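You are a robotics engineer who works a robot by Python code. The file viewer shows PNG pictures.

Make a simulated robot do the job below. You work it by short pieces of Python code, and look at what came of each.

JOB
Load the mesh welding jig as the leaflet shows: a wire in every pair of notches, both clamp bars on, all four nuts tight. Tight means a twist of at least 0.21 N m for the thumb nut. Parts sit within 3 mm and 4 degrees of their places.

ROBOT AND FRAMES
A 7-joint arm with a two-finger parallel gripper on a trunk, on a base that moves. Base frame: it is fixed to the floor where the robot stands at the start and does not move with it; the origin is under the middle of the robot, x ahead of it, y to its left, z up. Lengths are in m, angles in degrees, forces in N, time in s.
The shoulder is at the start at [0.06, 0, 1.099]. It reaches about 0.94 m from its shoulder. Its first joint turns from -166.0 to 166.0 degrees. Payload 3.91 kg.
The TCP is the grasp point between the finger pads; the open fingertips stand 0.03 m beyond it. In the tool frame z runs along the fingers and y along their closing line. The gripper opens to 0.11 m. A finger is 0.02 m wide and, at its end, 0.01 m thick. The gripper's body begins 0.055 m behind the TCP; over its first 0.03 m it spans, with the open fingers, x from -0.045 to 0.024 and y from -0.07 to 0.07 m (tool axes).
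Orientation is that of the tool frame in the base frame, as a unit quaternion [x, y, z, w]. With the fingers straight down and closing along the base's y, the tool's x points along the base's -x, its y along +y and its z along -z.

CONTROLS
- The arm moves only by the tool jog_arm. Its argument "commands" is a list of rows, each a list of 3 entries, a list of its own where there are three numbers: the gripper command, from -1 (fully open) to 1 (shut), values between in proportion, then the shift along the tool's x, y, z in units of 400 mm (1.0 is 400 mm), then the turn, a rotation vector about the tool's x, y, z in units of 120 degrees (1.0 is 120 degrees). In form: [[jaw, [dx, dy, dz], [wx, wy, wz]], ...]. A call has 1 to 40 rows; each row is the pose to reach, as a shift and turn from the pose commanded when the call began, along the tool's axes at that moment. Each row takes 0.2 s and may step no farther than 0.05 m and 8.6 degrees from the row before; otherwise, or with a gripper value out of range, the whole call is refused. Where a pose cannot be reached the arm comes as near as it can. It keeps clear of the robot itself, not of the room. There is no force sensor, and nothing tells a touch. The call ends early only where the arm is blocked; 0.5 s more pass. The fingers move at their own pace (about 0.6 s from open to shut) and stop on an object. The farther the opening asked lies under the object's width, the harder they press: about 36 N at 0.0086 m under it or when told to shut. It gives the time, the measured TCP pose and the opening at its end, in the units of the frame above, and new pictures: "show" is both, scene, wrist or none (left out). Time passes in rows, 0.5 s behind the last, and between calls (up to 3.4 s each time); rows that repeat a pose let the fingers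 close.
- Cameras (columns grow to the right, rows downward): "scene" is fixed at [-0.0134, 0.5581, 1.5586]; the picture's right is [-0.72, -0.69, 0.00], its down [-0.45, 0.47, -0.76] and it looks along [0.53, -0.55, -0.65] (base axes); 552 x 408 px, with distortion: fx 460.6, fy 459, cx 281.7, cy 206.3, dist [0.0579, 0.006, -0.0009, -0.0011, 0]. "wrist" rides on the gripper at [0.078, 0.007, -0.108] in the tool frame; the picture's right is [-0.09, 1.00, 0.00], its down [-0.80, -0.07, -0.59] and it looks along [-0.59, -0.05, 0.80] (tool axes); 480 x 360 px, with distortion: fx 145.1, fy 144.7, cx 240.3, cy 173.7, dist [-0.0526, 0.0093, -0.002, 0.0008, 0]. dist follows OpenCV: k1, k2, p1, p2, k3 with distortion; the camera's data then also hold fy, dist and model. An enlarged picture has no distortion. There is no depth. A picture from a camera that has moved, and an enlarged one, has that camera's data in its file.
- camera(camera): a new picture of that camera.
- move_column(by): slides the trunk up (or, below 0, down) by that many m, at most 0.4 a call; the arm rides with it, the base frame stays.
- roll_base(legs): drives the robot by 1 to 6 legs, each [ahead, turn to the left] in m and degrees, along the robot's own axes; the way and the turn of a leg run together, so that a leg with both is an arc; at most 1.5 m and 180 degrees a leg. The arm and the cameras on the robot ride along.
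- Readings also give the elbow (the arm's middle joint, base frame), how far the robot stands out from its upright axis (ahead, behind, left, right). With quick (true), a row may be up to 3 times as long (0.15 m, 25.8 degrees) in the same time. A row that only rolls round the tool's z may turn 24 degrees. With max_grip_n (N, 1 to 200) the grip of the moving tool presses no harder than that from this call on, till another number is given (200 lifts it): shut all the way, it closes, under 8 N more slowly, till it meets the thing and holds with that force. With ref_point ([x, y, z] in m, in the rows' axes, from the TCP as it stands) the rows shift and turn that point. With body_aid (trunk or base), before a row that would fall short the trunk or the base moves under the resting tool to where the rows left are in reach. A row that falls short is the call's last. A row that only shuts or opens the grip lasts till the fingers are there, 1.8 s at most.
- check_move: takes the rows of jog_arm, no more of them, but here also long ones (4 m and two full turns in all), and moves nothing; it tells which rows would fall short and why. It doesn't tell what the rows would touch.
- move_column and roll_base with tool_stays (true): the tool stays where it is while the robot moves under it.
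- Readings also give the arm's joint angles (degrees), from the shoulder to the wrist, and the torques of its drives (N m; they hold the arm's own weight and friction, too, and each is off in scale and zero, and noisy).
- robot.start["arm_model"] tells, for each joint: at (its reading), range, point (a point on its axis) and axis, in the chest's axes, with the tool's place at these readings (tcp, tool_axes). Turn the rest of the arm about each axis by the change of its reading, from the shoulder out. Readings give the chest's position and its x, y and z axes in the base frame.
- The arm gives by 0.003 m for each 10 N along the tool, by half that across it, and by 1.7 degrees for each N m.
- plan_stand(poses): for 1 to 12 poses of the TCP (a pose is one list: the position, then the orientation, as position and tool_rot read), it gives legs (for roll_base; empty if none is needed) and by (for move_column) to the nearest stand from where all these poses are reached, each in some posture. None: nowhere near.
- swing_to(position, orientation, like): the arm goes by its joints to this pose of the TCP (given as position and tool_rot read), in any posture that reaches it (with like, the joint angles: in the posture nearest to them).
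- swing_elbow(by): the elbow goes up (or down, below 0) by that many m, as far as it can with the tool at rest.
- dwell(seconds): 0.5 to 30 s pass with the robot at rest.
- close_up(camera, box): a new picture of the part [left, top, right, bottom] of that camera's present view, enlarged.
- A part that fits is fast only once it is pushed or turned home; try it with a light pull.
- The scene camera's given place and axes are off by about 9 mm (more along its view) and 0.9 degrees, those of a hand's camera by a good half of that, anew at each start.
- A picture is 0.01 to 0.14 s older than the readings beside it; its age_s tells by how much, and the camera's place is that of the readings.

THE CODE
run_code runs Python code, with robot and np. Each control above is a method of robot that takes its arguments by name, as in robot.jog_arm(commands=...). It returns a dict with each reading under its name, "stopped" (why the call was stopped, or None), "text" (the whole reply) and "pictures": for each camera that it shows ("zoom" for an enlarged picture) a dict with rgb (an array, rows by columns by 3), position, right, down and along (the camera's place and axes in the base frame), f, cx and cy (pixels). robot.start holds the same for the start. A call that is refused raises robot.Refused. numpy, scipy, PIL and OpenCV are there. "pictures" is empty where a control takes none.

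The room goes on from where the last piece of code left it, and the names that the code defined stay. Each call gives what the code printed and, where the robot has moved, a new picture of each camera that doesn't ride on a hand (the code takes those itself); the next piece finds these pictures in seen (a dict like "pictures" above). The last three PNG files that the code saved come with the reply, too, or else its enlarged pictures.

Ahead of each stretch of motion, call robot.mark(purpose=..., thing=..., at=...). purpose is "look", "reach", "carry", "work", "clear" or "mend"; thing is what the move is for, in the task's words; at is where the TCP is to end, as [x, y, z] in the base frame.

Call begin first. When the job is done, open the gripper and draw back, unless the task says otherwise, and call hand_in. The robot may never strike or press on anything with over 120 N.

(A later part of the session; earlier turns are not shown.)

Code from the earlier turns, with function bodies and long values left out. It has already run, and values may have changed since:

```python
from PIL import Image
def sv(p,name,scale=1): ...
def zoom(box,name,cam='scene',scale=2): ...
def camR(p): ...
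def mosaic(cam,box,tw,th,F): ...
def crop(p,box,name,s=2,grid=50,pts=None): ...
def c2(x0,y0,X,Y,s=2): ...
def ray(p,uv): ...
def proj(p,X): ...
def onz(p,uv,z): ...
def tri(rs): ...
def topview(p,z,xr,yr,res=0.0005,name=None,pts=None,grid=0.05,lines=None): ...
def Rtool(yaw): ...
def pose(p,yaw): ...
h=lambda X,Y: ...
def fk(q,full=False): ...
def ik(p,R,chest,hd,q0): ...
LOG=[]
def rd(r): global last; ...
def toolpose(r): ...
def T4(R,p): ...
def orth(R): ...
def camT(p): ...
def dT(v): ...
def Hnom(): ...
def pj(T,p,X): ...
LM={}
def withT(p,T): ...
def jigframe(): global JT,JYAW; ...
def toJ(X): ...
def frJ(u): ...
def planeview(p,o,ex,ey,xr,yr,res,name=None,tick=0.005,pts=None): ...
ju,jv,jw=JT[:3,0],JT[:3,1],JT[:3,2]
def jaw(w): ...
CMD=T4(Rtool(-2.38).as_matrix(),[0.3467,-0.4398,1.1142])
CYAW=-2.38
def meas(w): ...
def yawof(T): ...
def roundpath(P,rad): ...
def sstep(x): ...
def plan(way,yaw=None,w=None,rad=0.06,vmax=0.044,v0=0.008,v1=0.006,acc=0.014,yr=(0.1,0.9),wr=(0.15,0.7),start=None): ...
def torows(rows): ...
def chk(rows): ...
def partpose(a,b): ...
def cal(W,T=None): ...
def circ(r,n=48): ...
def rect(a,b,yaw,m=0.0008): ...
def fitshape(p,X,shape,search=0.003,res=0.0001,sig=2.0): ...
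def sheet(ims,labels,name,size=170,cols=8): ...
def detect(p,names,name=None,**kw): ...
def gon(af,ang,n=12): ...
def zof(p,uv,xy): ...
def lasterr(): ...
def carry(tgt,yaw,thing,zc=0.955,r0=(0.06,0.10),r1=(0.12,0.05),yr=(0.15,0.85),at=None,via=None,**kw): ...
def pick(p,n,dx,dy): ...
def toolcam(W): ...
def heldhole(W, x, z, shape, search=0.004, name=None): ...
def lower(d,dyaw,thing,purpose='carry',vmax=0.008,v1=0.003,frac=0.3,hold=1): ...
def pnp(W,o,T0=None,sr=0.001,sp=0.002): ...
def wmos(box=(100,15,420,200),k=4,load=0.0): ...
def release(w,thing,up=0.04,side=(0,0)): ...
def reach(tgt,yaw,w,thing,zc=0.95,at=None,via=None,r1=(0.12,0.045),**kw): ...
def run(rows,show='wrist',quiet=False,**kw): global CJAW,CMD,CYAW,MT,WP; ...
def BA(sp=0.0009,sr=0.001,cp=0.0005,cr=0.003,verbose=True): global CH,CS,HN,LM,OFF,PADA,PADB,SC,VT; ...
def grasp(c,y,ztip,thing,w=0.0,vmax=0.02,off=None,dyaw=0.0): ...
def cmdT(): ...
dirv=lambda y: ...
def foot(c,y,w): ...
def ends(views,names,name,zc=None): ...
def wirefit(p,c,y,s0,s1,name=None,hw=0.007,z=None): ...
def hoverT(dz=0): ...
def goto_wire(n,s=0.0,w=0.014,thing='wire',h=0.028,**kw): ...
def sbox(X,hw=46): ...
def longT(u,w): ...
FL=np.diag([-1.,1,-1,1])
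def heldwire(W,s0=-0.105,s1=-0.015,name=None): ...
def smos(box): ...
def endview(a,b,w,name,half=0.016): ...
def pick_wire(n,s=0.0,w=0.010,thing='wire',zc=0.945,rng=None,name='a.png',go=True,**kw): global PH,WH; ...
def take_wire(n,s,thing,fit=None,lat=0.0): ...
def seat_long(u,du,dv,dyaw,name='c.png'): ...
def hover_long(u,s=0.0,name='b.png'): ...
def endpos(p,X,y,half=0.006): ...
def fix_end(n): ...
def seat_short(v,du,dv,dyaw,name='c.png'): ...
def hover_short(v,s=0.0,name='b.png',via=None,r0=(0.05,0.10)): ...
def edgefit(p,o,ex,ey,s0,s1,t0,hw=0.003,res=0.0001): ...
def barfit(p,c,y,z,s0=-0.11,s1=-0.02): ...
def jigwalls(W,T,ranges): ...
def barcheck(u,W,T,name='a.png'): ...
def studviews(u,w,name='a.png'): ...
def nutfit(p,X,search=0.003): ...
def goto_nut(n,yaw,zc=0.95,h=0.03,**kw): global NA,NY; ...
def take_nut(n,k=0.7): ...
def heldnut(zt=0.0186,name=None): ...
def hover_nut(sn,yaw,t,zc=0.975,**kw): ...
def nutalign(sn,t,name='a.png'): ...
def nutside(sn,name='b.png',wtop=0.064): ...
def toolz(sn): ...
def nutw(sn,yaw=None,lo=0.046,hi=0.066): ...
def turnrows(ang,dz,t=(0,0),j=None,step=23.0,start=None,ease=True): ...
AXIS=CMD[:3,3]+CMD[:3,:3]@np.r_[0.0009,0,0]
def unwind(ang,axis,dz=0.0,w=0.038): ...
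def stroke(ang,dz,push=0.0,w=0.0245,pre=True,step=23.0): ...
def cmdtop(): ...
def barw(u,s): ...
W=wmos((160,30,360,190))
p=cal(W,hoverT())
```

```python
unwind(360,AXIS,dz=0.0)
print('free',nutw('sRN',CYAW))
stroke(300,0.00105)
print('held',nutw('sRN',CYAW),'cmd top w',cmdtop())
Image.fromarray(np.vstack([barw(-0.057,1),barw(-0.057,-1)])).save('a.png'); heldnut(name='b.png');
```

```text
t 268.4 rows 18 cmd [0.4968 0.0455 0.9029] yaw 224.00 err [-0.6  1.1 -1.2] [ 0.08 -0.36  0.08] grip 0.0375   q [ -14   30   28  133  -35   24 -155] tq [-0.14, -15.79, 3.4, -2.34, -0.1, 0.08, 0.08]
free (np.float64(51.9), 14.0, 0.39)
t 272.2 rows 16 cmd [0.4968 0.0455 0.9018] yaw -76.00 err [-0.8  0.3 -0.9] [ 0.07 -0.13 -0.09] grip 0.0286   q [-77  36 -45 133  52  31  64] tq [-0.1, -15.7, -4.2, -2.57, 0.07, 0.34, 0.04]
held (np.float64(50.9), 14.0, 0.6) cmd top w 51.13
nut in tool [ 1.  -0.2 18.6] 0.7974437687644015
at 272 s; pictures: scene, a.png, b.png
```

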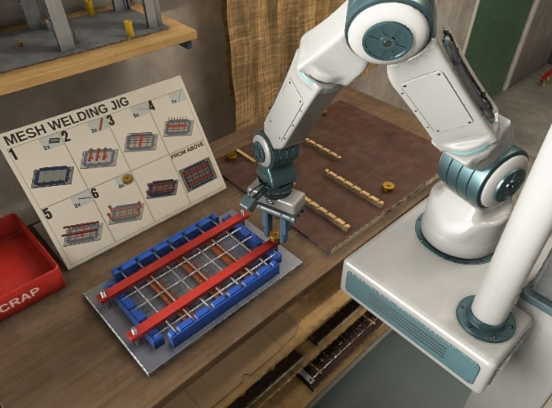

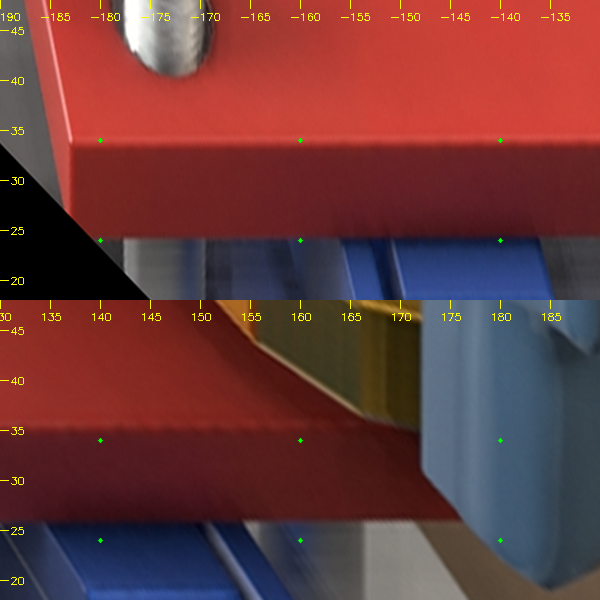

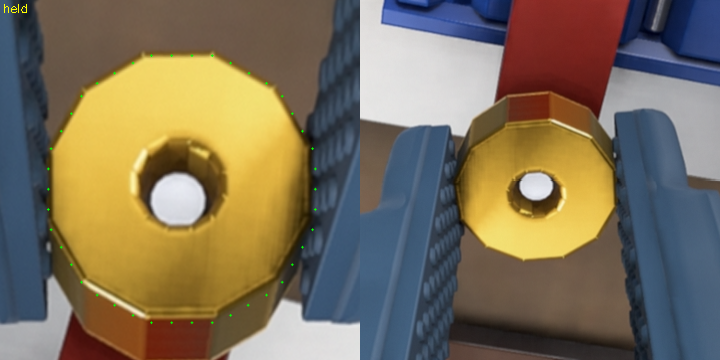

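```python
def nutang(zt):
    z=robot.close_up(camera='wrist',box=[200,130,280,190])['pictures']['zoom']; p=withT(z,FL@CH)
    Y=fitshape(p,np.array([0,0,-zt]),gon(0.0144,0),search=0.002)[0]
    res=[(fitshape(p,Y,gon(0.0144,a),search=0.0004,res=0.00015,sig=1.5)[3],a) for a in np.arange(-15,15,1.0)]; return max(res)[1]
def barlift(u,s):
    X=frJ([u,s*0.16,0.03]); zz=withT(robot.close_up(camera='scene',box=sbox(X,24))['pictures']['zoom'],CS)
    return round(edgefit(zz,frJ([u-0.01,s*0.15,0]),jv,jw,-0.015,0.015,0.0255,hw=0.004)[0]*1000,1)
unwind(300,AXIS)
stroke(130,0.00045)
print(nutw('sRN',CYAW),'slip',nutang(0.0195),'far end',barlift(-0.057,1))
for k in range(5):
    if abs(last['joint torques'][6]-0.05)>0.14: break
    stroke(40,0.00014,pre=False,step=20)
    a=nutang(0.0195); b=barlift(-0.057,1); print(nutw('sRN',CYAW),'slip',a,'far end',b)
    if abs(a)>2 or b>25: break
heldnut(name='a.png'); nutside('sRN');
```

```text
t 276.0 rows 16 cmd [0.4968 0.0455 0.9018] yaw 224.00 err [-1.4  0.2 -0.6] [0.15 0.02 0.09] grip 0.0373   q [ -13   30   29  132  -35   25 -156] tq [-0.1, -15.69, 3.38, -2.6, 0.02, -0.09, 0.09]
t 278.2 rows 8 cmd [0.4968 0.0455 0.9014] yaw 94.00 err [ 1.   1.5 -1.4] [ 0.19 -0.03 -0.26] grip 0.0284   q [-42  27  -4 132   6  21 -64] tq [0.03, -15.63, -0.79, -1.48, -0.07, 0.43, 0.12]
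(np.float64(50.5), 4.0, 0.54) slip 0.0 far end 24.6
t 279.1 rows 2 cmd [0.4968 0.0455 0.9013] yaw 54.00 err [ 0.7  0.5 -0.2] [ 0.19 -0.04 -0.58] grip 0.0284   q [-50  28 -14 133  18  21 -35] tq [0.17, -15.87, -2.25, -1.64, -0.21, 0.43, 0.12]
(np.float64(50.4), 24.0, 0.32) slip 0.0 far end 24.6
t 280.2 rows 2 cmd [0.4968 0.0455 0.9011] yaw 14.00 err [ 0.4 -0.1 -0.2] [ 0.14 -0.01  0.09] grip 0.0284   q [-60  29 -25 132  31  24  -8] tq [-0.08, -17.29, -2.16, -3.43, -0.17, 0.15, -0.05]
(np.float64(49.8), 14.0, 0.5) slip 0.0 far end 24.6
t 281.1 rows 2 cmd [0.4968 0.0455 0.901 ] yaw -26.00 err [-1.8 -0.4 -0.5] [ 0.05 -0.02  0.03] grip 0.0284   q [-68  32 -34 132  41  26  23] tq [-0.87, -17.43, -3.69, -3.89, -0.01, -0.25, 0.05]
(np.float64(49.8), 4.0, 0.66) slip 0.0 far end 24.6
t 282.1 rows 2 cmd [0.4968 0.0455 0.9008] yaw -66.00 err [-0.4 -0.3 -1.3] [ 0.22 -0.07 -0.01] grip 0.0284   q [-76  35 -44 132  51  31  55] tq [-0.79, -17.92, -5.36, -3.36, 0.23, -0.17, 0.13]
(np.float64(49.8), 24.0, 0.61) slip 0.0 far end 24.7
t 283.0 rows 2 cmd [0.4968 0.0455 0.9007] yaw -106.00 err [-1.2 -0.2 -0.8] [ 0.22 -0.1   0.07] grip 0.0284   q [-82  40 -52 132  59  36  88] tq [-0.21, -16.28, -6.45, -3.07, -0.12, 0.04, 0.0]
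(np.float64(50.0), 14.0, 0.44) slip 0.0 far end 24.6
nut in tool [ 0.6 -0.3 18.6] 0.8331923030042775
at 283 s; pictures: scene, a.png, b.png
```

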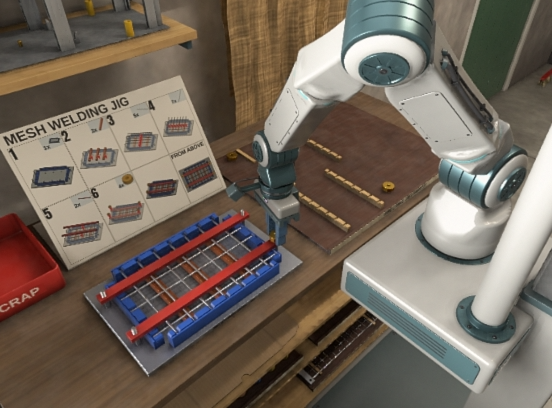

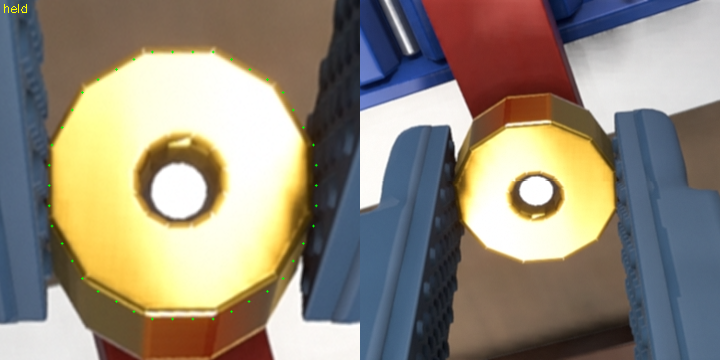

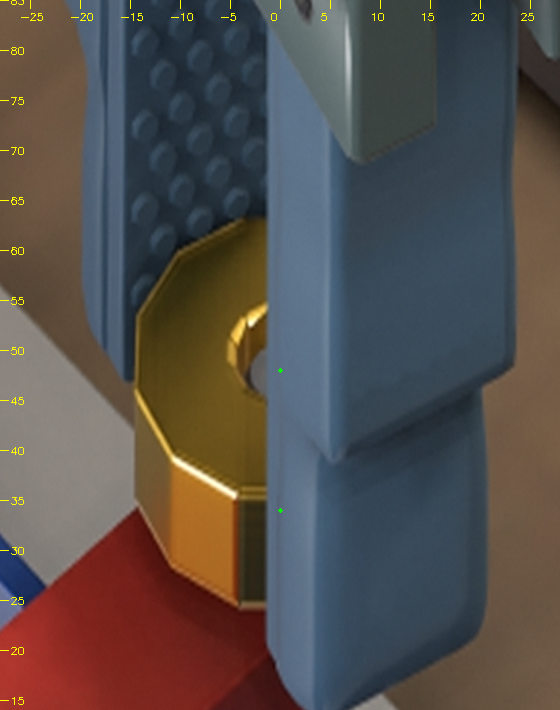

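```python
unwind(330,AXIS)
for k in range(8):
    stroke(40,0.00014,pre=(k==0),step=20)
    a=nutang(0.0195); b=barlift(-0.057,1); print(nutw('sRN',CYAW),'slip',a,'far end',b)
    if abs(a)>2 or b>25 or abs(last['joint torques'][6]-0.05)>0.16: break
heldnut(name='a.png'); nutside('sRN');
```

```text
t 287.1 rows 17 cmd [0.4968 0.0455 0.9007] yaw 224.00 err [-3.   0.1  0.6] [0.07 0.07 0.11] grip 0.0378   q [ -15   30   27  132  -33   24 -158] tq [-0.83, -15.76, 3.04, -3.12, -0.2, 0.04, 0.1]
t 288.4 rows 3 cmd [0.4968 0.0455 0.9006] yaw 184.00 err [-0.7  1.7  1.4] [ 0.09  0.08 -0.05] grip 0.0287   q [ -22   28   18  132  -22   22 -127] tq [-0.72, -16.04, 2.13, -2.96, -0.2, 0.11, 0.08]
(np.float64(49.2), 4.0, 0.48) slip 0.0 far end 25.0
t 289.8 rows 2 cmd [0.4968 0.0455 0.9004] yaw 144.00 err [-0.3  0.5  0.8] [0.09 0.01 0.12] grip 0.0287   q [-30  27   9 132 -11  21 -98] tq [-0.01, -14.25, 1.46, -1.13, -0.15, 0.26, -0.02]
(np.float64(49.3), 24.0, 0.7) slip 0.0 far end 25.3
nut in tool [ 0.9 -0.1 18.6] 0.7746450278364237
at 290 s; pictures: scene, a.png, b.png
```

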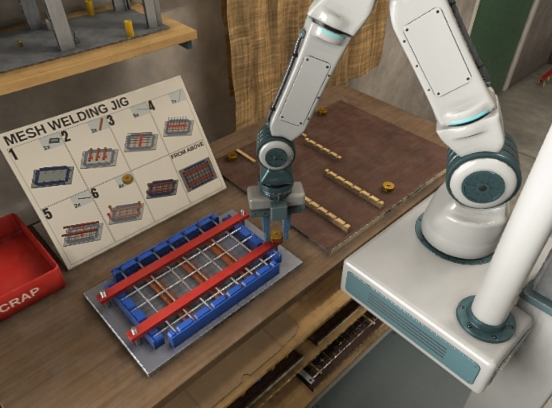

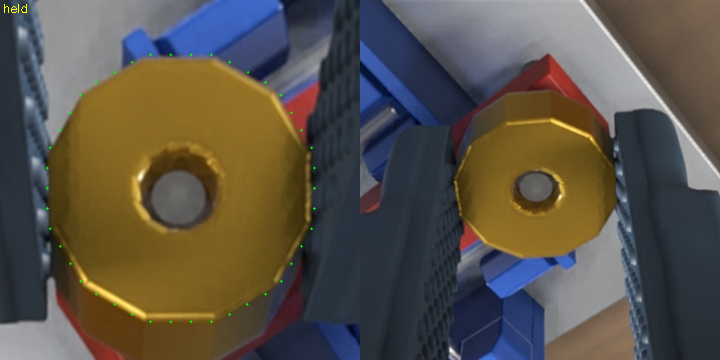

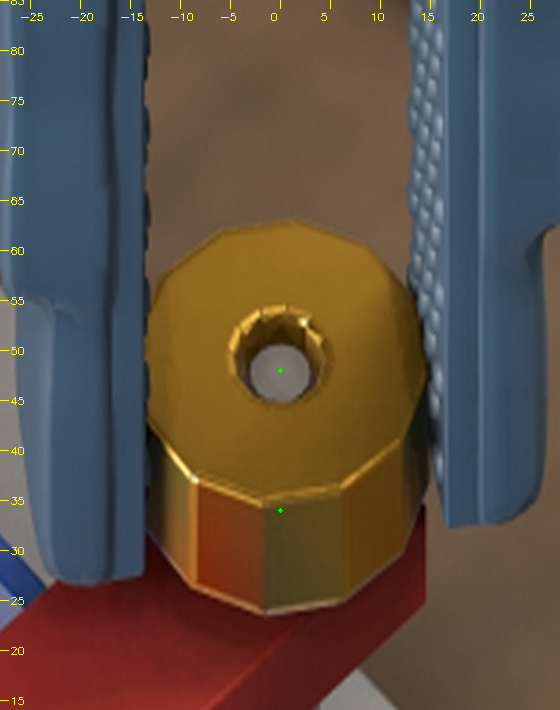

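```python
RN_STATE=dict(yaw=CYAW,axis=AXIS.copy(),z=CMD[2,3])
release(0.040,'thumb nut',up=0.03)
goto_nut('nut1',104.0,zc=0.945)
```

```text
would fall short: row 6, 7, 8, 9, 10, 11, 12, 13 (row 6: joint 4 at its end (1 is at the shoulder); short by 0.028 m and 5.0 degrees; another posture of the arm reaches the last pose; with body_aid the robot looks for a place from which the rows are in reach)
Traceback (most recent call last):
  File "code84", line 3, in <module>
    goto_nut('nut1',104.0,zc=0.945)
    ~~~~~~~~^^^^^^^^^^^^^^^^^^^^^^^
  File "code71", line 11, in goto_nut
    X=LM[n]; reach(np.r_[X[:2],0.8633+h]-OFF,yaw,0.040,'thumb nut',zc=zc,at=np.r_[X[:2],0.8633],**kw)
             ~~~~~^^^^^^^^^^^^^^^^^^^^^^^^^^^^^^^^^^^^^^^^^^^^^^^^^^^^^^^^^^^^^^^^^^^^^^^^^^^^^^^^^^^
  File "code36", line 17, in reach
    if 'every row is in reach' not in t: print(t); raise RuntimeError('reach')
                                                   ^^^^^^^^^^^^^^^^^^^^^^^^^^^
RuntimeError: reach
at 291 s; pictures: scene
```

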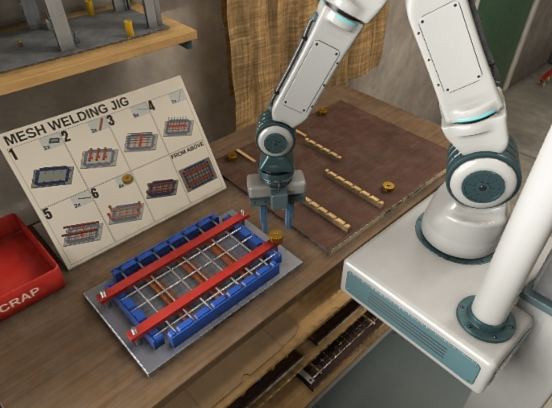

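```python
goto_nut('nut1',104.0,zc=0.945,via=[[0.545,-0.19,0.945]],r1=(0.07,0.04))
```

```text
t 294.9 rows 17 cmd [ 0.4494 -0.3144  0.8939] yaw 104.00 err [-1.5  0.1 -0.5] [0.2  0.12 0.13] grip 0.0395   q [  26   23   -2  146    5   12 -140] tq [-0.54, -14.71, -0.11, -1.75, -0.11, -0.04, 0.13]
nut off [-0.1  0.   0. ] angle 12.5 1.0296756264846916
at 295 s; pictures: scene, a.png
```

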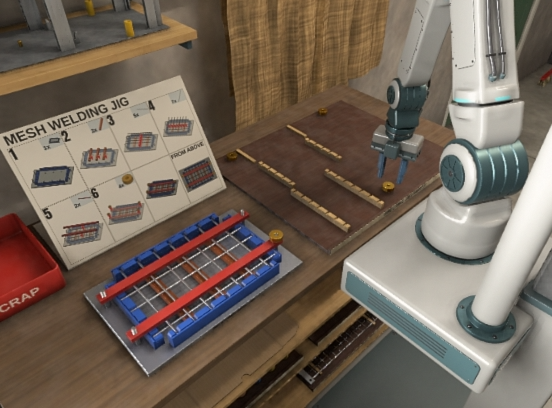

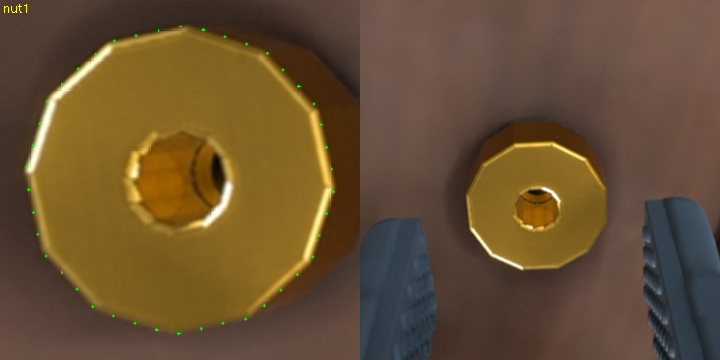

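```python
tn=take_nut('nut1'); tn=hover_nut('sLN',226.0,tn,via=[[0.545,-0.19,0.975]]); AL=nutalign('sLN',tn)
```

```text
t 296.5 rows 5 cmd [ 0.4493 -0.3144  0.8639] yaw 102.50 err [-1.2  1.2 -0.2] [0.28 0.09 0.16] grip 0.0288   q [  28   29   -1  146    6    6 -139] tq [-0.45, -15.22, 0.12, -0.82, -0.09, -0.08, 0.12]
nut in tool [ 0.5  0.  18.6] 0.9890413279862025
t 302.6 rows 28 cmd [0.5072 0.3866 0.9247] yaw 226.00 err [-1.4 -0.7 -1.1] [-0.05  0.07  0.19] grip 0.0288   q [ -47   56   30   72  -28   59 -148] tq [-0.59, -27.43, 5.64, -5.4, -0.17, -0.1, 0.12]
nut in tool [ 0.6  0.1 18.6] 0.9673907524360532
predicted nut-stud [ 0.117  -0.0105 25.9991] ey [ 0.7217 -0.6922 -0.0004] ex [ 0.6922  0.7217 -0.0014] e [-0.3    -0.9539  0.    ] f [ 0.9539 -0.3     0.    ] slope 0.8224609066782278
at 303 s; pictures: scene, b.png, a.png
```

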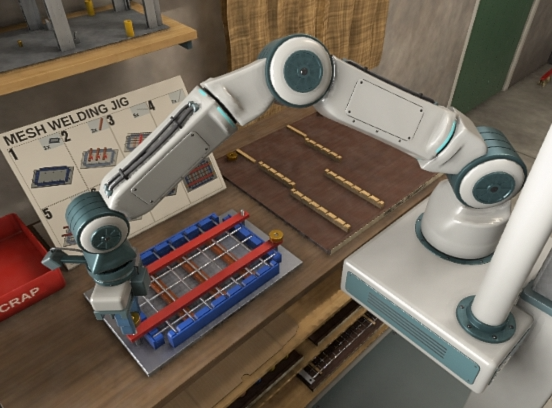

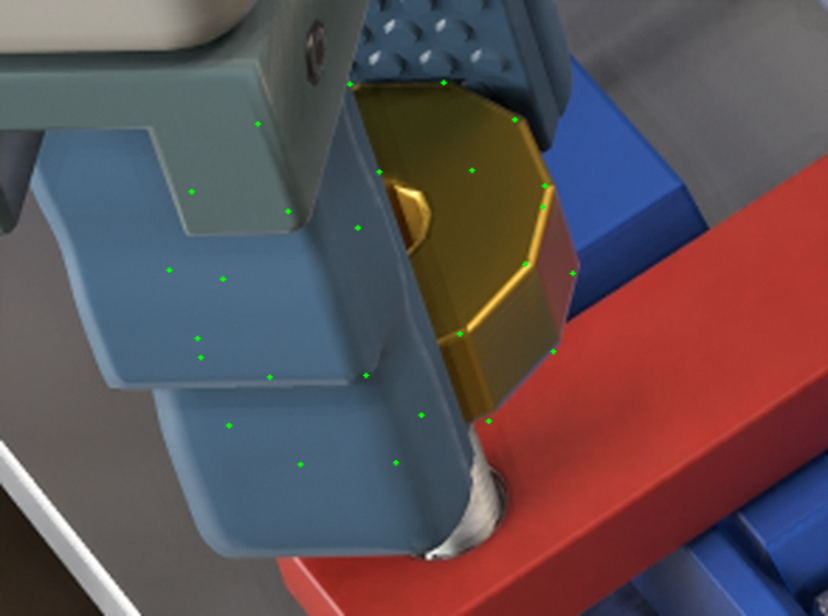

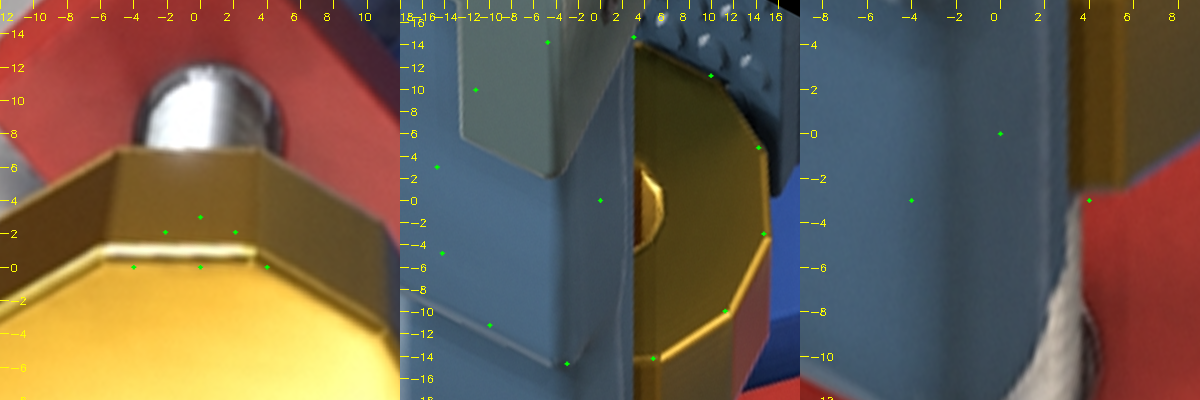

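```python
lower(np.array([0.0006,0.0007,-0.0211]),0,'thumb nut',frac=0.25,vmax=0.006)
print([v for k,v in last.items() if k.startswith('joints allow')],nutw('sLN',CYAW),cmdtop())
tn=heldnut(); AXIS=CMD[:3,3]+CMD[:3,:3]@np.r_[0.0005,0,0]; print('axis',AXIS,LM['sLN']-OFF)
rows=turnrows(360,0.00125,(0.0005,0)); t=robot.check_move(commands=torows(rows))['text']; print(t); assert 'every row' in t
robot.mark(purpose='work',thing='thumb nut',at=[float(v) for v in rows[-1][0]]); run(rows)
print(nutw('sLN',CYAW),cmdtop(),last['elbow']); nutside('sLN'); heldnut(name='a.png');
```

```text
t 303.5 rows 4 cmd [0.5078 0.3873 0.9036] yaw 226.00 err [-0.9  0.1  1.7] [-0.07  0.13  0.18] grip 0.0288   q [ -48   58   28   72  -28   57 -148] tq [0.44, -25.14, 4.47, -4.02, -0.35, 0.1, 0.11]
[[360.0, -30.0]] (np.float64(55.0), 16.0, 0.47) 52.88
nut in tool [ 0.7  0.1 18.6] 0.904424695877055
axis [0.5081 0.3877 0.9036] [0.5075 0.387  0.8801]
every row is in reach
t 307.3 rows 17 cmd [0.5078 0.3873 0.9023] yaw -134.00 err [-2.1  0.3  3. ] [ 0.3  -0.06 -0.  ] grip 0.0288   q [-88  64 -48  73  48  63 168] tq [0.48, -23.18, -8.45, -3.11, -0.35, -0.08, 0.07]
(np.float64(53.1), 16.0, 0.46) 51.63 [0.2541, 0.1831, 1.2403]
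nut in tool [ 0.8  0.1 18.6] 0.882439134023467
at 307 s; pictures: scene, b.png, a.png
```

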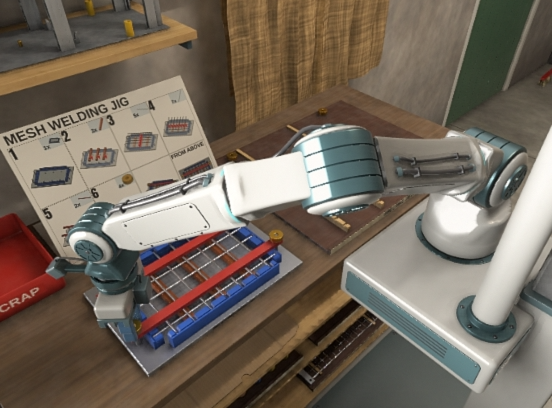

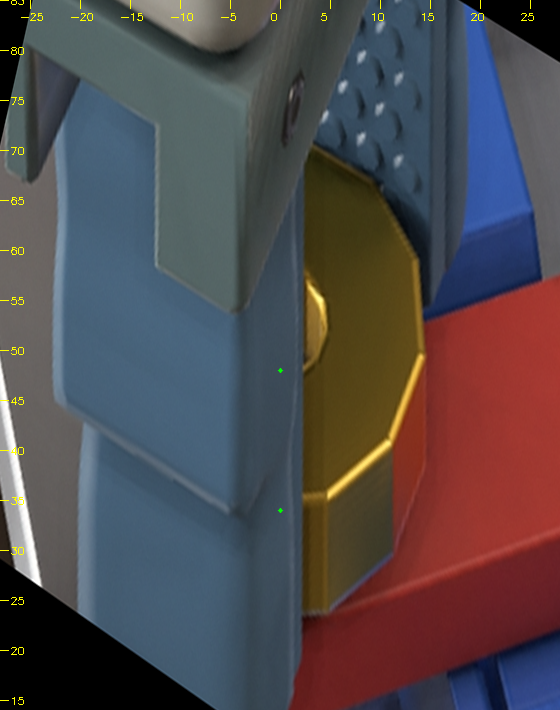

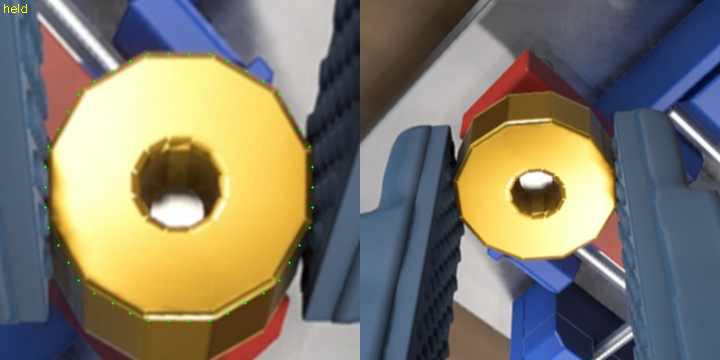

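```python
AXIS=np.array([0.5080,0.3875,0])
unwind(360,AXIS,dz=-0.0012); print('free',nutw('sLN',CYAW),cmdtop())
stroke(360,0.00125); print('held',nutw('sLN',CYAW),cmdtop())
unwind(360,AXIS); print('free',nutw('sLN',CYAW),cmdtop())
stroke(360,0.00125); print('held',nutw('sLN',CYAW),cmdtop())
nutside('sLN'); heldnut(name='a.png');
```

```text
t 311.6 rows 18 cmd [0.508  0.3875 0.9035] yaw 226.00 err [-0.9  0.5 -0.4] [-0.1  -0.05  0.42] grip 0.0374   q [ -48   58   28   72  -28   57 -148] tq [-0.31, -27.14, 5.5, -5.01, -0.15, 0.07, 0.11]
free (np.float64(53.1), 16.0, 0.46) 52.83
t 315.8 rows 18 cmd [0.508  0.3875 0.9023] yaw -134.00 err [-1.1  1.7 -1.8] [0.09 0.25 0.09] grip 0.0289   q [-88  64 -48  72  48  64 168] tq [-0.04, -28.25, -10.17, -5.41, 0.13, -0.39, 0.07]
held (np.float64(51.7), 16.0, 0.48) 51.58
t 320.1 rows 18 cmd [0.508  0.3875 0.9023] yaw 226.00 err [-3.   0.2 -1. ] [-0.12 -0.01 -0.06] grip 0.0375   q [ -48   58   27   72  -28   56 -148] tq [0.45, -27.37, 5.06, -5.16, 0.02, -0.1, 0.11]
free (np.float64(51.9), 16.0, 0.46) 51.58
t 324.3 rows 18 cmd [0.508  0.3875 0.901 ] yaw -134.00 err [-1.3  1.6 -1.3] [ 0.01  0.17 -0.17] grip 0.0286   q [-88  64 -48  72  48  64 168] tq [1.23, -26.36, -10.24, -3.93, -0.66, -0.36, 0.07]
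held (np.float64(50.6), 16.0, 0.46) 50.33
nut in tool [ 0.1  0.  18.6] 0.9017260723436914
at 324 s; pictures: scene, b.png, a.png
```

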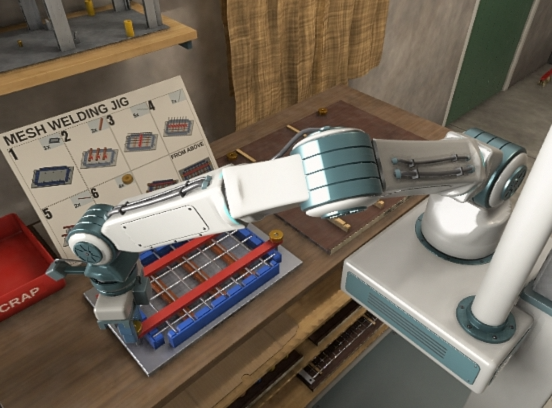

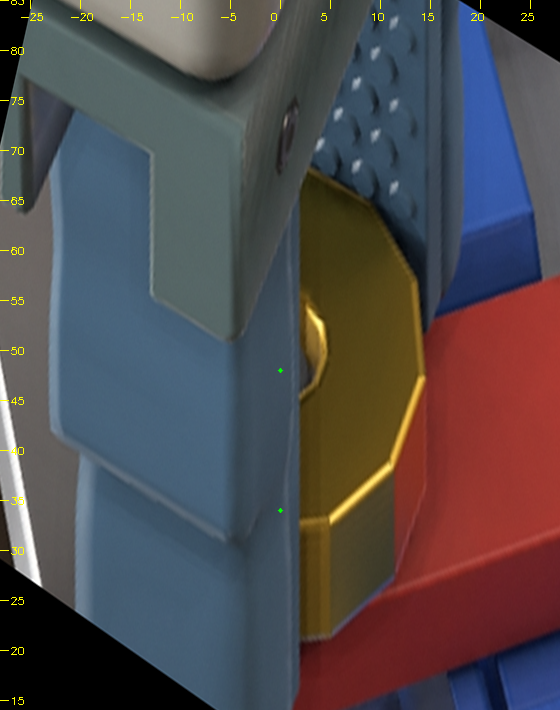

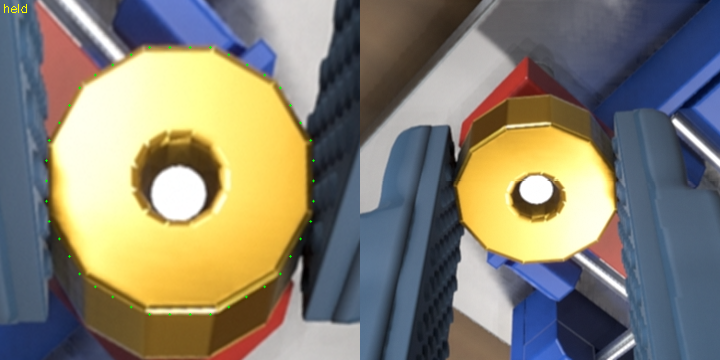

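```python
unwind(360,AXIS)
def state(sn):
    a=nutang(0.0186+max(0,0)); print('   top',nutw(sn,CYAW+0)[0],'slip',a,'tq7',last['joint torques'][6],'grip',last['grip_width']); return a
stroke(240,0.00083); a=state('sLN')
for k in range(3):
    if abs(last['joint torques'][6]-0.06)>0.15 or abs(a)>2: break
    stroke(40,0.00014,pre=False,step=20); a=state('sLN')
nutside('sLN'); heldnut(name='a.png');
```

```text
t 328.3 rows 18 cmd [0.508  0.3875 0.901 ] yaw 226.00 err [-0.3 -0.1 -1. ] [-0.21 -0.04  0.17] grip 0.0376   q [ -48   58   28   72  -28   56 -148] tq [-0.42, -27.38, 5.66, -4.88, 0.01, -0.1, 0.15]
t 331.5 rows 13 cmd [0.508  0.3875 0.9002] yaw -14.00 err [-0.7 -0.2 -0.7] [0.05 0.17 0.06] grip 0.0283   q [-78  58 -26  72  27  56  59] tq [1.05, -26.9, -6.0, -5.32, -0.3, 0.08, 0.15]
   top 50.0 slip 1.0 tq7 0.15 grip 0.0283
t 332.4 rows 2 cmd [0.508  0.3875 0.9001] yaw -54.00 err [-0.7 -0.2 -0.3] [-0.11 -0.02 -0.24] grip 0.0283   q [-82  60 -34  72  34  58  95] tq [0.41, -26.0, -7.73, -4.84, -0.6, -0.06, 0.14]
   top 49.9 slip 1.0 tq7 0.14 grip 0.0283
t 333.2 rows 2 cmd [0.508  0.3875 0.8999] yaw -94.00 err [-1.7 -0.3  0.1] [-0.02  0.09 -0.14] grip 0.0283   q [-85  62 -41  72  41  61 131] tq [0.62, -26.56, -9.22, -4.3, -0.2, -0.35, 0.11]
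   top 49.5 slip 0.0 tq7 0.11 grip 0.0283
t 334.1 rows 2 cmd [0.508  0.3875 0.8998] yaw -134.00 err [-2.6 -0.1 -0.9] [ 0.18  0.21 -0.08] grip 0.0283   q [-88  65 -48  72  49  64 168] tq [-0.13, -25.87, -9.0, -4.5, -0.07, -0.06, 0.2]
   top 49.3 slip 0.0 tq7 0.2 grip 0.0283
nut in tool [ 0.4  0.  18.6] 0.8965446034061638
at 334 s; pictures: scene, b.png, a.png
```

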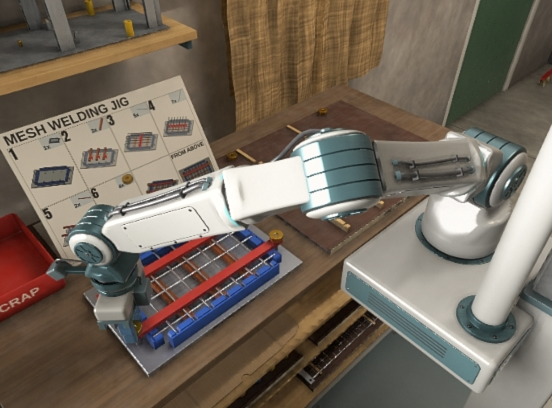

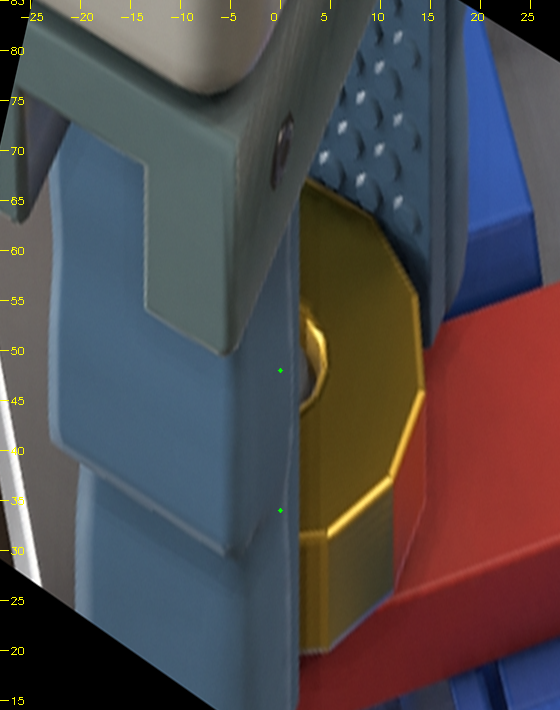

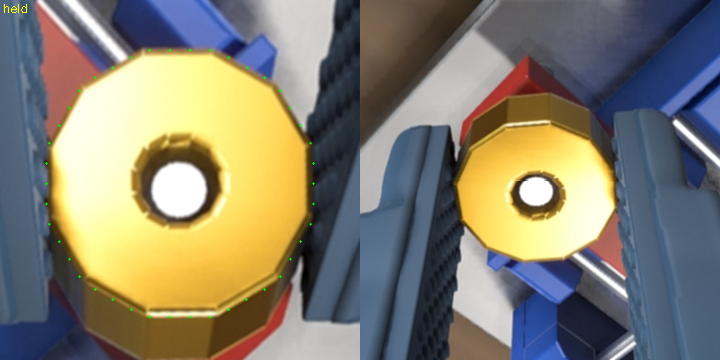

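```python
tq=np.array([l['joint torques'][6] for l in LOG[:110]]); TQ0=tq.mean(); print('idle',TQ0,tq.std())
unwind(300,AXIS)
for k in range(9):
    stroke(30,0.0001,pre=(k==0),step=15,w=0.0); a=state('sLN')
    if last['joint torques'][6]-TQ0>0.36 or abs(a)>3: break
nutside('sLN'); heldnut(name='a.png');
```

```text
idle 0.0630909090909091 0.04736215317866164
t 338.4 rows 16 cmd [0.508  0.3875 0.8998] yaw 166.00 err [-0.4  0.7  0.2] [ 0.04 -0.11  0.07] grip 0.0374   q [-55  56  15  73 -15  54 -96] tq [-0.16, -26.16, 2.56, -5.69, -0.02, -0.08, 0.09]
t 339.6 rows 3 cmd [0.508  0.3875 0.8997] yaw 136.00 err [-0.1  2.3 -0.8] [ 0.01 -0.13  0.57] grip 0.0282   q [-59  55   7  72  -8  53 -71] tq [-0.09, -28.79, 1.67, -7.19, 0.25, -0.17, 0.53]
   top 49.5 slip 1.0 tq7 0.53 grip 0.0282
nut in tool [-0.5  0.1 18.6] 0.749735144279987
at 340 s; pictures: scene, b.png, a.png
```

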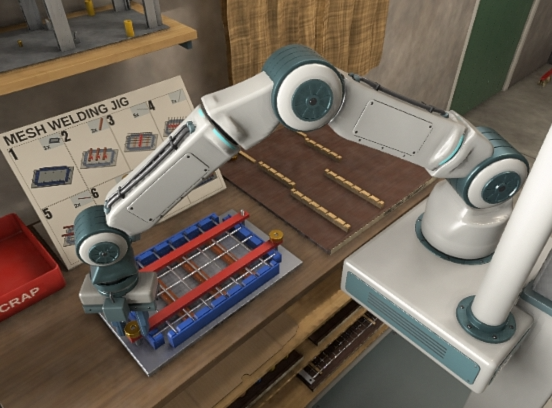

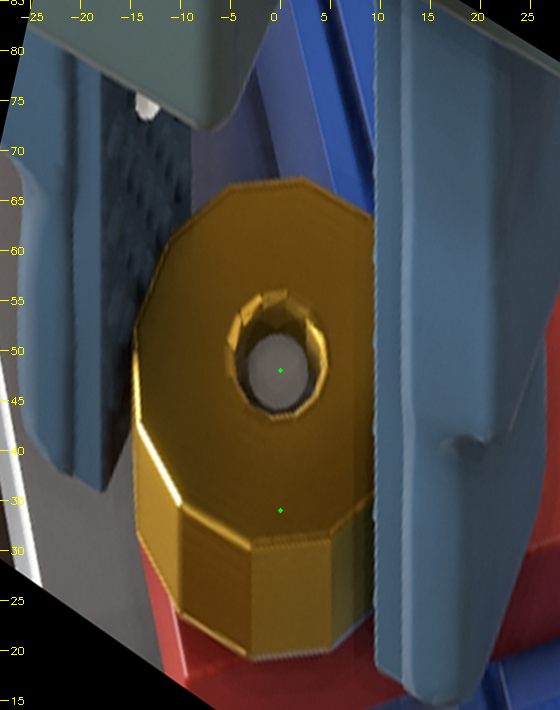

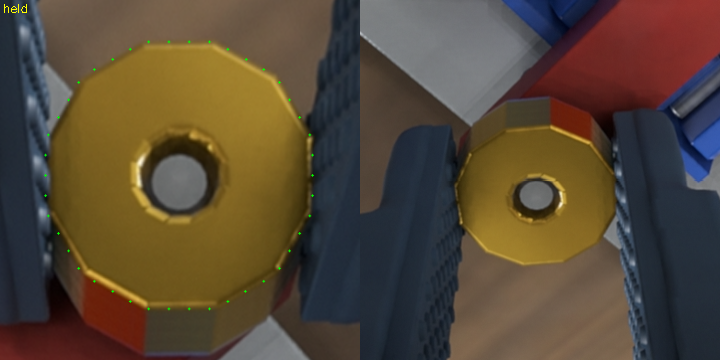

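```python
LN_STATE=dict(yaw=CYAW,axis=AXIS.copy(),z=CMD[2,3])
release(0.038,'thumb nut',up=0.028)
AXIS=RN_STATE['axis']; print('RN nut',nutw('sRN'))
reach(np.r_[AXIS[:2],0.8995],144.0,0.038,'thumb nut',zc=0.94,r1=(0.06,0.022),v1=0.004)
a=state('sRN'); heldnut(name='a.png');
```

```text
RN nut (np.float64(49.1), 25.5, 0.86)
t 343.6 rows 13 cmd [0.4968 0.0455 0.8995] yaw 144.00 err [-0.8  1.7 -0.8] [ 0.14 -0.01  0.12] grip 0.0379   q [-30  27   9 132 -11  21 -98] tq [-0.75, -17.25, 0.99, -2.62, -0.17, -0.03, 0.15]
   top 49.3 slip 0.0 tq7 0.15 grip 0.0379
nut in tool [-0.4 -0.5 18.6] 0.9139371244078328
at 344 s; pictures: scene, a.png
```

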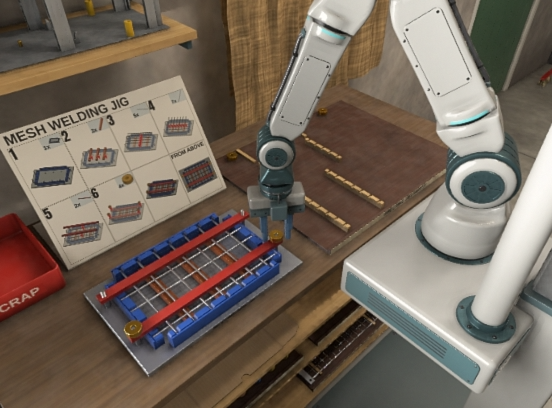

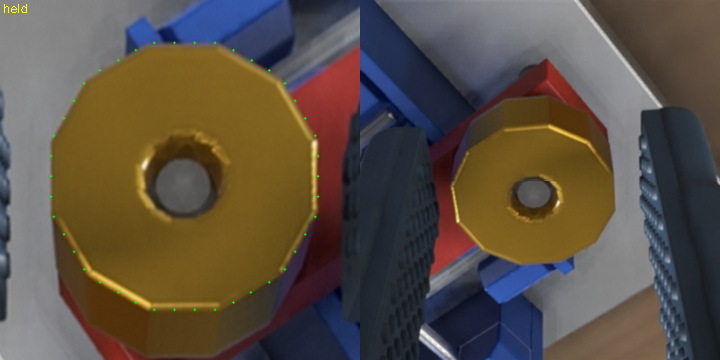

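```python
def tighten(sn,first=10,stepd=12,n=12,pre=True,lim=0.33):
    for k in range(n):
        d=first if k==0 else stepd
        stroke(d,d/360*0.00125,pre=(k==0 and pre),step=12,w=0.0); a=state(sn)
        if last['joint torques'][6]-TQ0>lim or abs(a)>4: return True
    return False
print(tighten('sRN',10,15,8)); nutside('sRN'); heldnut(name='a.png');
```

```text
t 344.7 rows 2 cmd [0.4968 0.0455 0.8995] yaw 134.00 err [-0.4  2.   1.1] [ 0.12 -0.12 -0.08] grip 0.0281   q [-34  27   5 132  -6  20 -92] tq [-0.4, -16.68, 0.17, -2.86, 0.07, 0.09, 0.24]
   top 49.3 slip 1.0 tq7 0.24 grip 0.0281
t 345.4 rows 2 cmd [0.4968 0.0455 0.8994] yaw 119.00 err [0.6 1.4 1. ] [0.18 0.05 0.14] grip 0.0281   q [-37  27   1 132  -2  20 -82] tq [-0.63, -16.64, 0.47, -3.05, 0.19, -0.06, 0.25]
   top 49.3 slip 0.0 tq7 0.25 grip 0.0281
t 346.1 rows 2 cmd [0.4968 0.0455 0.8994] yaw 104.00 err [0.  1.6 0.7] [ 0.01 -0.1   0.28] grip 0.0281   q [-40  27  -2 132   3  20 -71] tq [-0.71, -16.8, 0.03, -2.97, 0.27, -0.02, 0.27]
   top 49.2 slip 0.0 tq7 0.27 grip 0.0281
t 346.9 rows 2 cmd [0.4968 0.0455 0.8993] yaw 89.00 err [-0.1 -0.4  0.2] [ 0.04 -0.1   0.51] grip 0.0281   q [-43  27  -5 132   7  20 -60] tq [-0.44, -16.68, -0.72, -2.82, 0.27, -0.09, 0.39]
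   top 49.3 slip 0.0 tq7 0.39 grip 0.0281
t 347.7 rows 2 cmd [0.4968 0.0455 0.8993] yaw 74.00 err [1.7 1.3 0.4] [ 0.03 -0.11  0.85] grip 0.0282   q [-46  27  -9 132  11  21 -50] tq [-0.19, -15.25, -1.33, -2.46, 0.51, 0.07, 0.67]
   top 49.4 slip 2.0 tq7 0.67 grip 0.0282
True
nut in tool [ 0.2  0.  18.6] 0.974881002824603
at 348 s; pictures: scene, b.png, a.png
```

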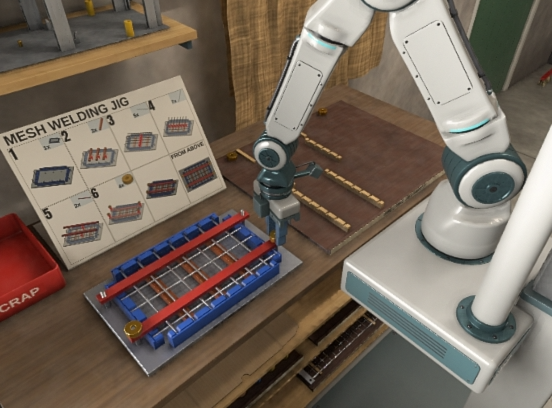

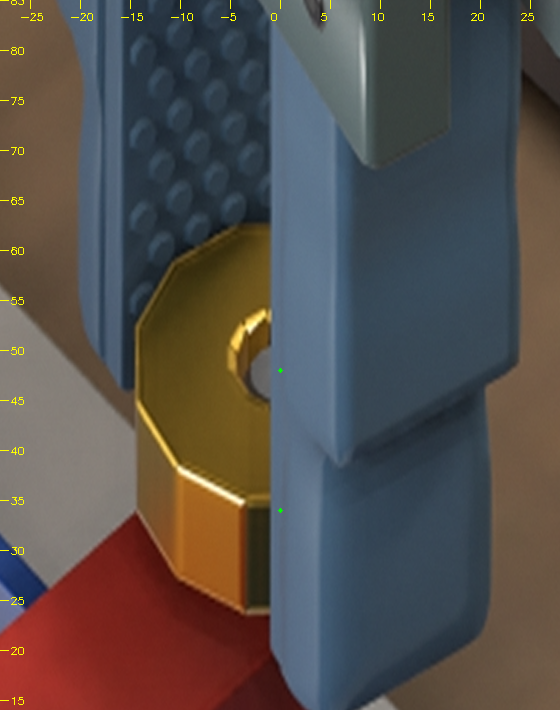

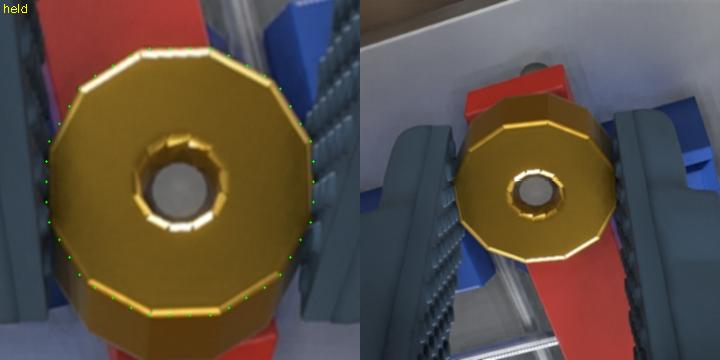

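```python
release(0.040,'thumb nut',up=0.028)
X=LM['nut3']; tgt=np.r_[X[:2],0.8633+0.028]-OFF
rows=plan([CMD[:3,3]+[0.01,-0.01,0.012],[0.66,-0.11,0.925],[tgt[0]-0.02,tgt[1],0.90],tgt],yaw=98.0,w=0.040,rad=[0.02,0.12,0.03],v0=0.014)
chk(rows); robot.mark(purpose='reach',thing='thumb nut',at=[float(X[0]),float(X[1]),0.8633]); run(rows)
z=robot.close_up(camera='wrist',box=[200,115,280,175])['pictures']['zoom']; p=cal(z,hoverT())
NY,NA,vis,sc=nutfit(p,X); print('nut off',(NY-X)*1000,'angle',NA,sc); sheet([vis,z['rgb'][:,60:420]],['nut3',''],'a.png',size=360)
```

```text
every row is in reach
t 352.1 rows 14 cmd [ 0.8402 -0.1211  0.8919] yaw 98.00 err [0.8 0.2 2.1] [-0.11 -0.15  0.1 ] grip 0.0406   q [ -9  57  -4  70   4  53 -96] tq [-0.07, -27.3, -0.56, -5.49, -0.15, -0.09, 0.11]
nut off [-0.1  0.1  0. ] angle 9.0 1.0064557953149416
at 352 s; pictures: scene, a.png
```

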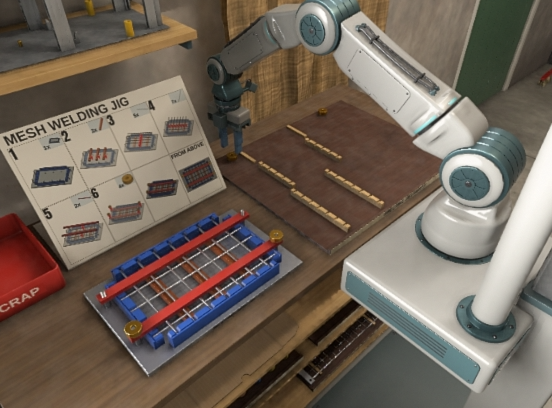

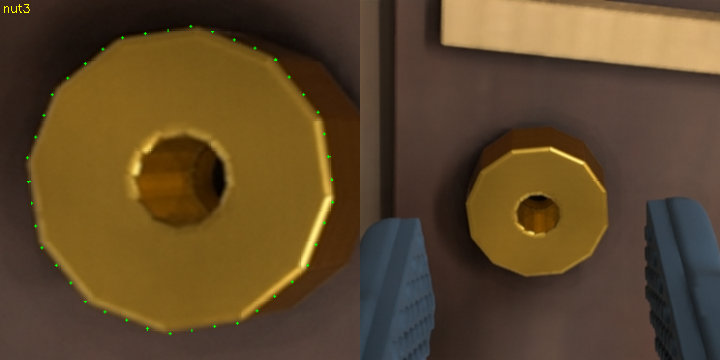

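```python
tn=take_nut('nut3')
X=LM['sRF']; yaw=210.0; tgt=X+[0,0,0.0446]-Rtool(yaw).as_matrix()@np.r_[tn[:2],0]-OFF; p=CMD[:3,3]
rows=plan([[p[0],p[1],0.897],[0.70,-0.10,0.935],[tgt[0],tgt[1],0.965],tgt],yaw=yaw,rad=[(0.02,0.04),0.08,(0.06,0.028)],yr=(0.22,0.93))
chk(rows); print([(np.round(q,3).tolist(),round(y)) for q,y,j in rows[::3]])
robot.mark(purpose='carry',thing='thumb nut',at=[float(v) for v in X+[0,0,0.0346]]); run(rows)
tn=heldnut(); AL=nutalign('sRF',tn)
```

```text
t 353.5 rows 5 cmd [ 0.8401 -0.121   0.8639] yaw 99.00 err [ 1.3  0.5 -1.8] [-0.23 -0.09 -0.12] grip 0.0289   q [-10  59  -5  70   6  51 -98] tq [-0.06, -28.08, -0.82, -5.67, -0.09, -0.07, 0.05]
nut in tool [ 0.1  0.  18.6] 0.9989037728209792
every row is in reach
[([0.84, -0.121, 0.878], 99), ([0.784, -0.113, 0.912], 99), ([0.725, -0.097, 0.929], 119), ([0.694, -0.076, 0.938], 143), ([0.67, -0.05, 0.945], 166), ([0.649, -0.019, 0.952], 189), ([0.619, 0.029, 0.956], 209), ([0.61, 0.042, 0.925], 210)]
t 358.4 rows 22 cmd [0.6105 0.0423 0.9246] yaw 210.00 err [-0.7  1.  -1.5] [0.04 0.2  0.13] grip 0.0289   q [  -5   36   31  114  -29   38 -158] tq [0.12, -20.09, 5.03, -4.32, 0.04, 0.13, 0.02]
nut in tool [ 0.4 -0.1 18.6] 0.8246152970060019
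predicted nut-stud [ 0.1446  0.249  25.9993] ey [ 0.5019 -0.8649 -0.0023] ex [ 0.8649  0.5019 -0.0027] e [-0.6315 -0.7754  0.    ] f [ 0.7754 -0.6315  0.    ] slope 1.211752406642408
at 358 s; pictures: scene, a.png
```

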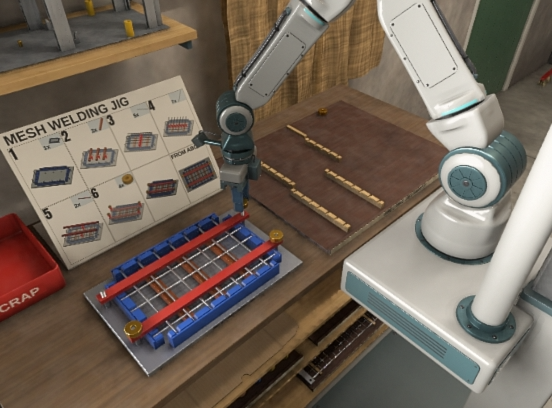

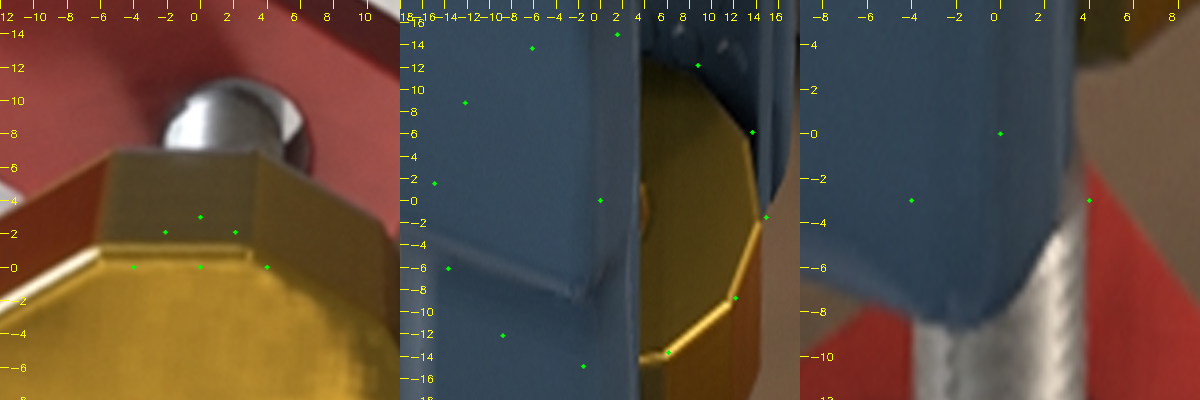

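```python
lower(np.array([0.0003,-0.0010,-0.0209]),0,'thumb nut',frac=0.25,vmax=0.006)
print([v for k,v in last.items() if k.startswith('joints allow')],nutw('sRF',CYAW),cmdtop())
tn=heldnut(); AXIS=CMD[:3,3]+CMD[:3,:3]@np.r_[0.0003,0,0]; print('axis',AXIS,LM['sRF']-OFF)
rows=turnrows(360,0.00125,(0.0003,0)); t=robot.check_move(commands=torows(rows))['text']; print(t); assert 'every row' in t
robot.mark(purpose='work',thing='thumb nut',at=[float(v) for v in rows[-1][0]]); run(rows)
print(nutw('sRF',CYAW),cmdtop(),last['elbow']); nutside('sRF'); heldnut(name='a.png');
```

```text
t 359.4 rows 4 cmd [0.6108 0.0413 0.9037] yaw 210.00 err [-1.2  1.8  1.5] [0.17 0.04 0.04] grip 0.029   q [  -6   38   29  114  -31   35 -156] tq [-0.02, -17.36, 2.98, -2.35, -0.1, 0.74, 0.13]
[[360.0, -40.0]] (np.float64(54.3), 0.0, 0.41) 52.96
nut in tool [ 0.5  0.  18.6] 0.828309300837896
axis [0.611  0.0414 0.9037] [0.6106 0.0423 0.88  ]
every row is in reach
t 363.2 rows 17 cmd [0.6108 0.0413 0.9024] yaw -150.00 err [-1.8  1.6  0.7] [ 0.35  0.02 -0.08] grip 0.0289   q [-72  51 -56 114  58  49 129] tq [0.84, -17.4, -9.6, -1.86, -0.7, -0.13, 0.06]
(np.float64(53.0), 0.0, 0.41) 51.71 [0.342, 0.1103, 1.3243]
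nut in tool [ 0.6 -0.1 18.6] 0.8761083733138822
at 363 s; pictures: scene, b.png, a.png
```

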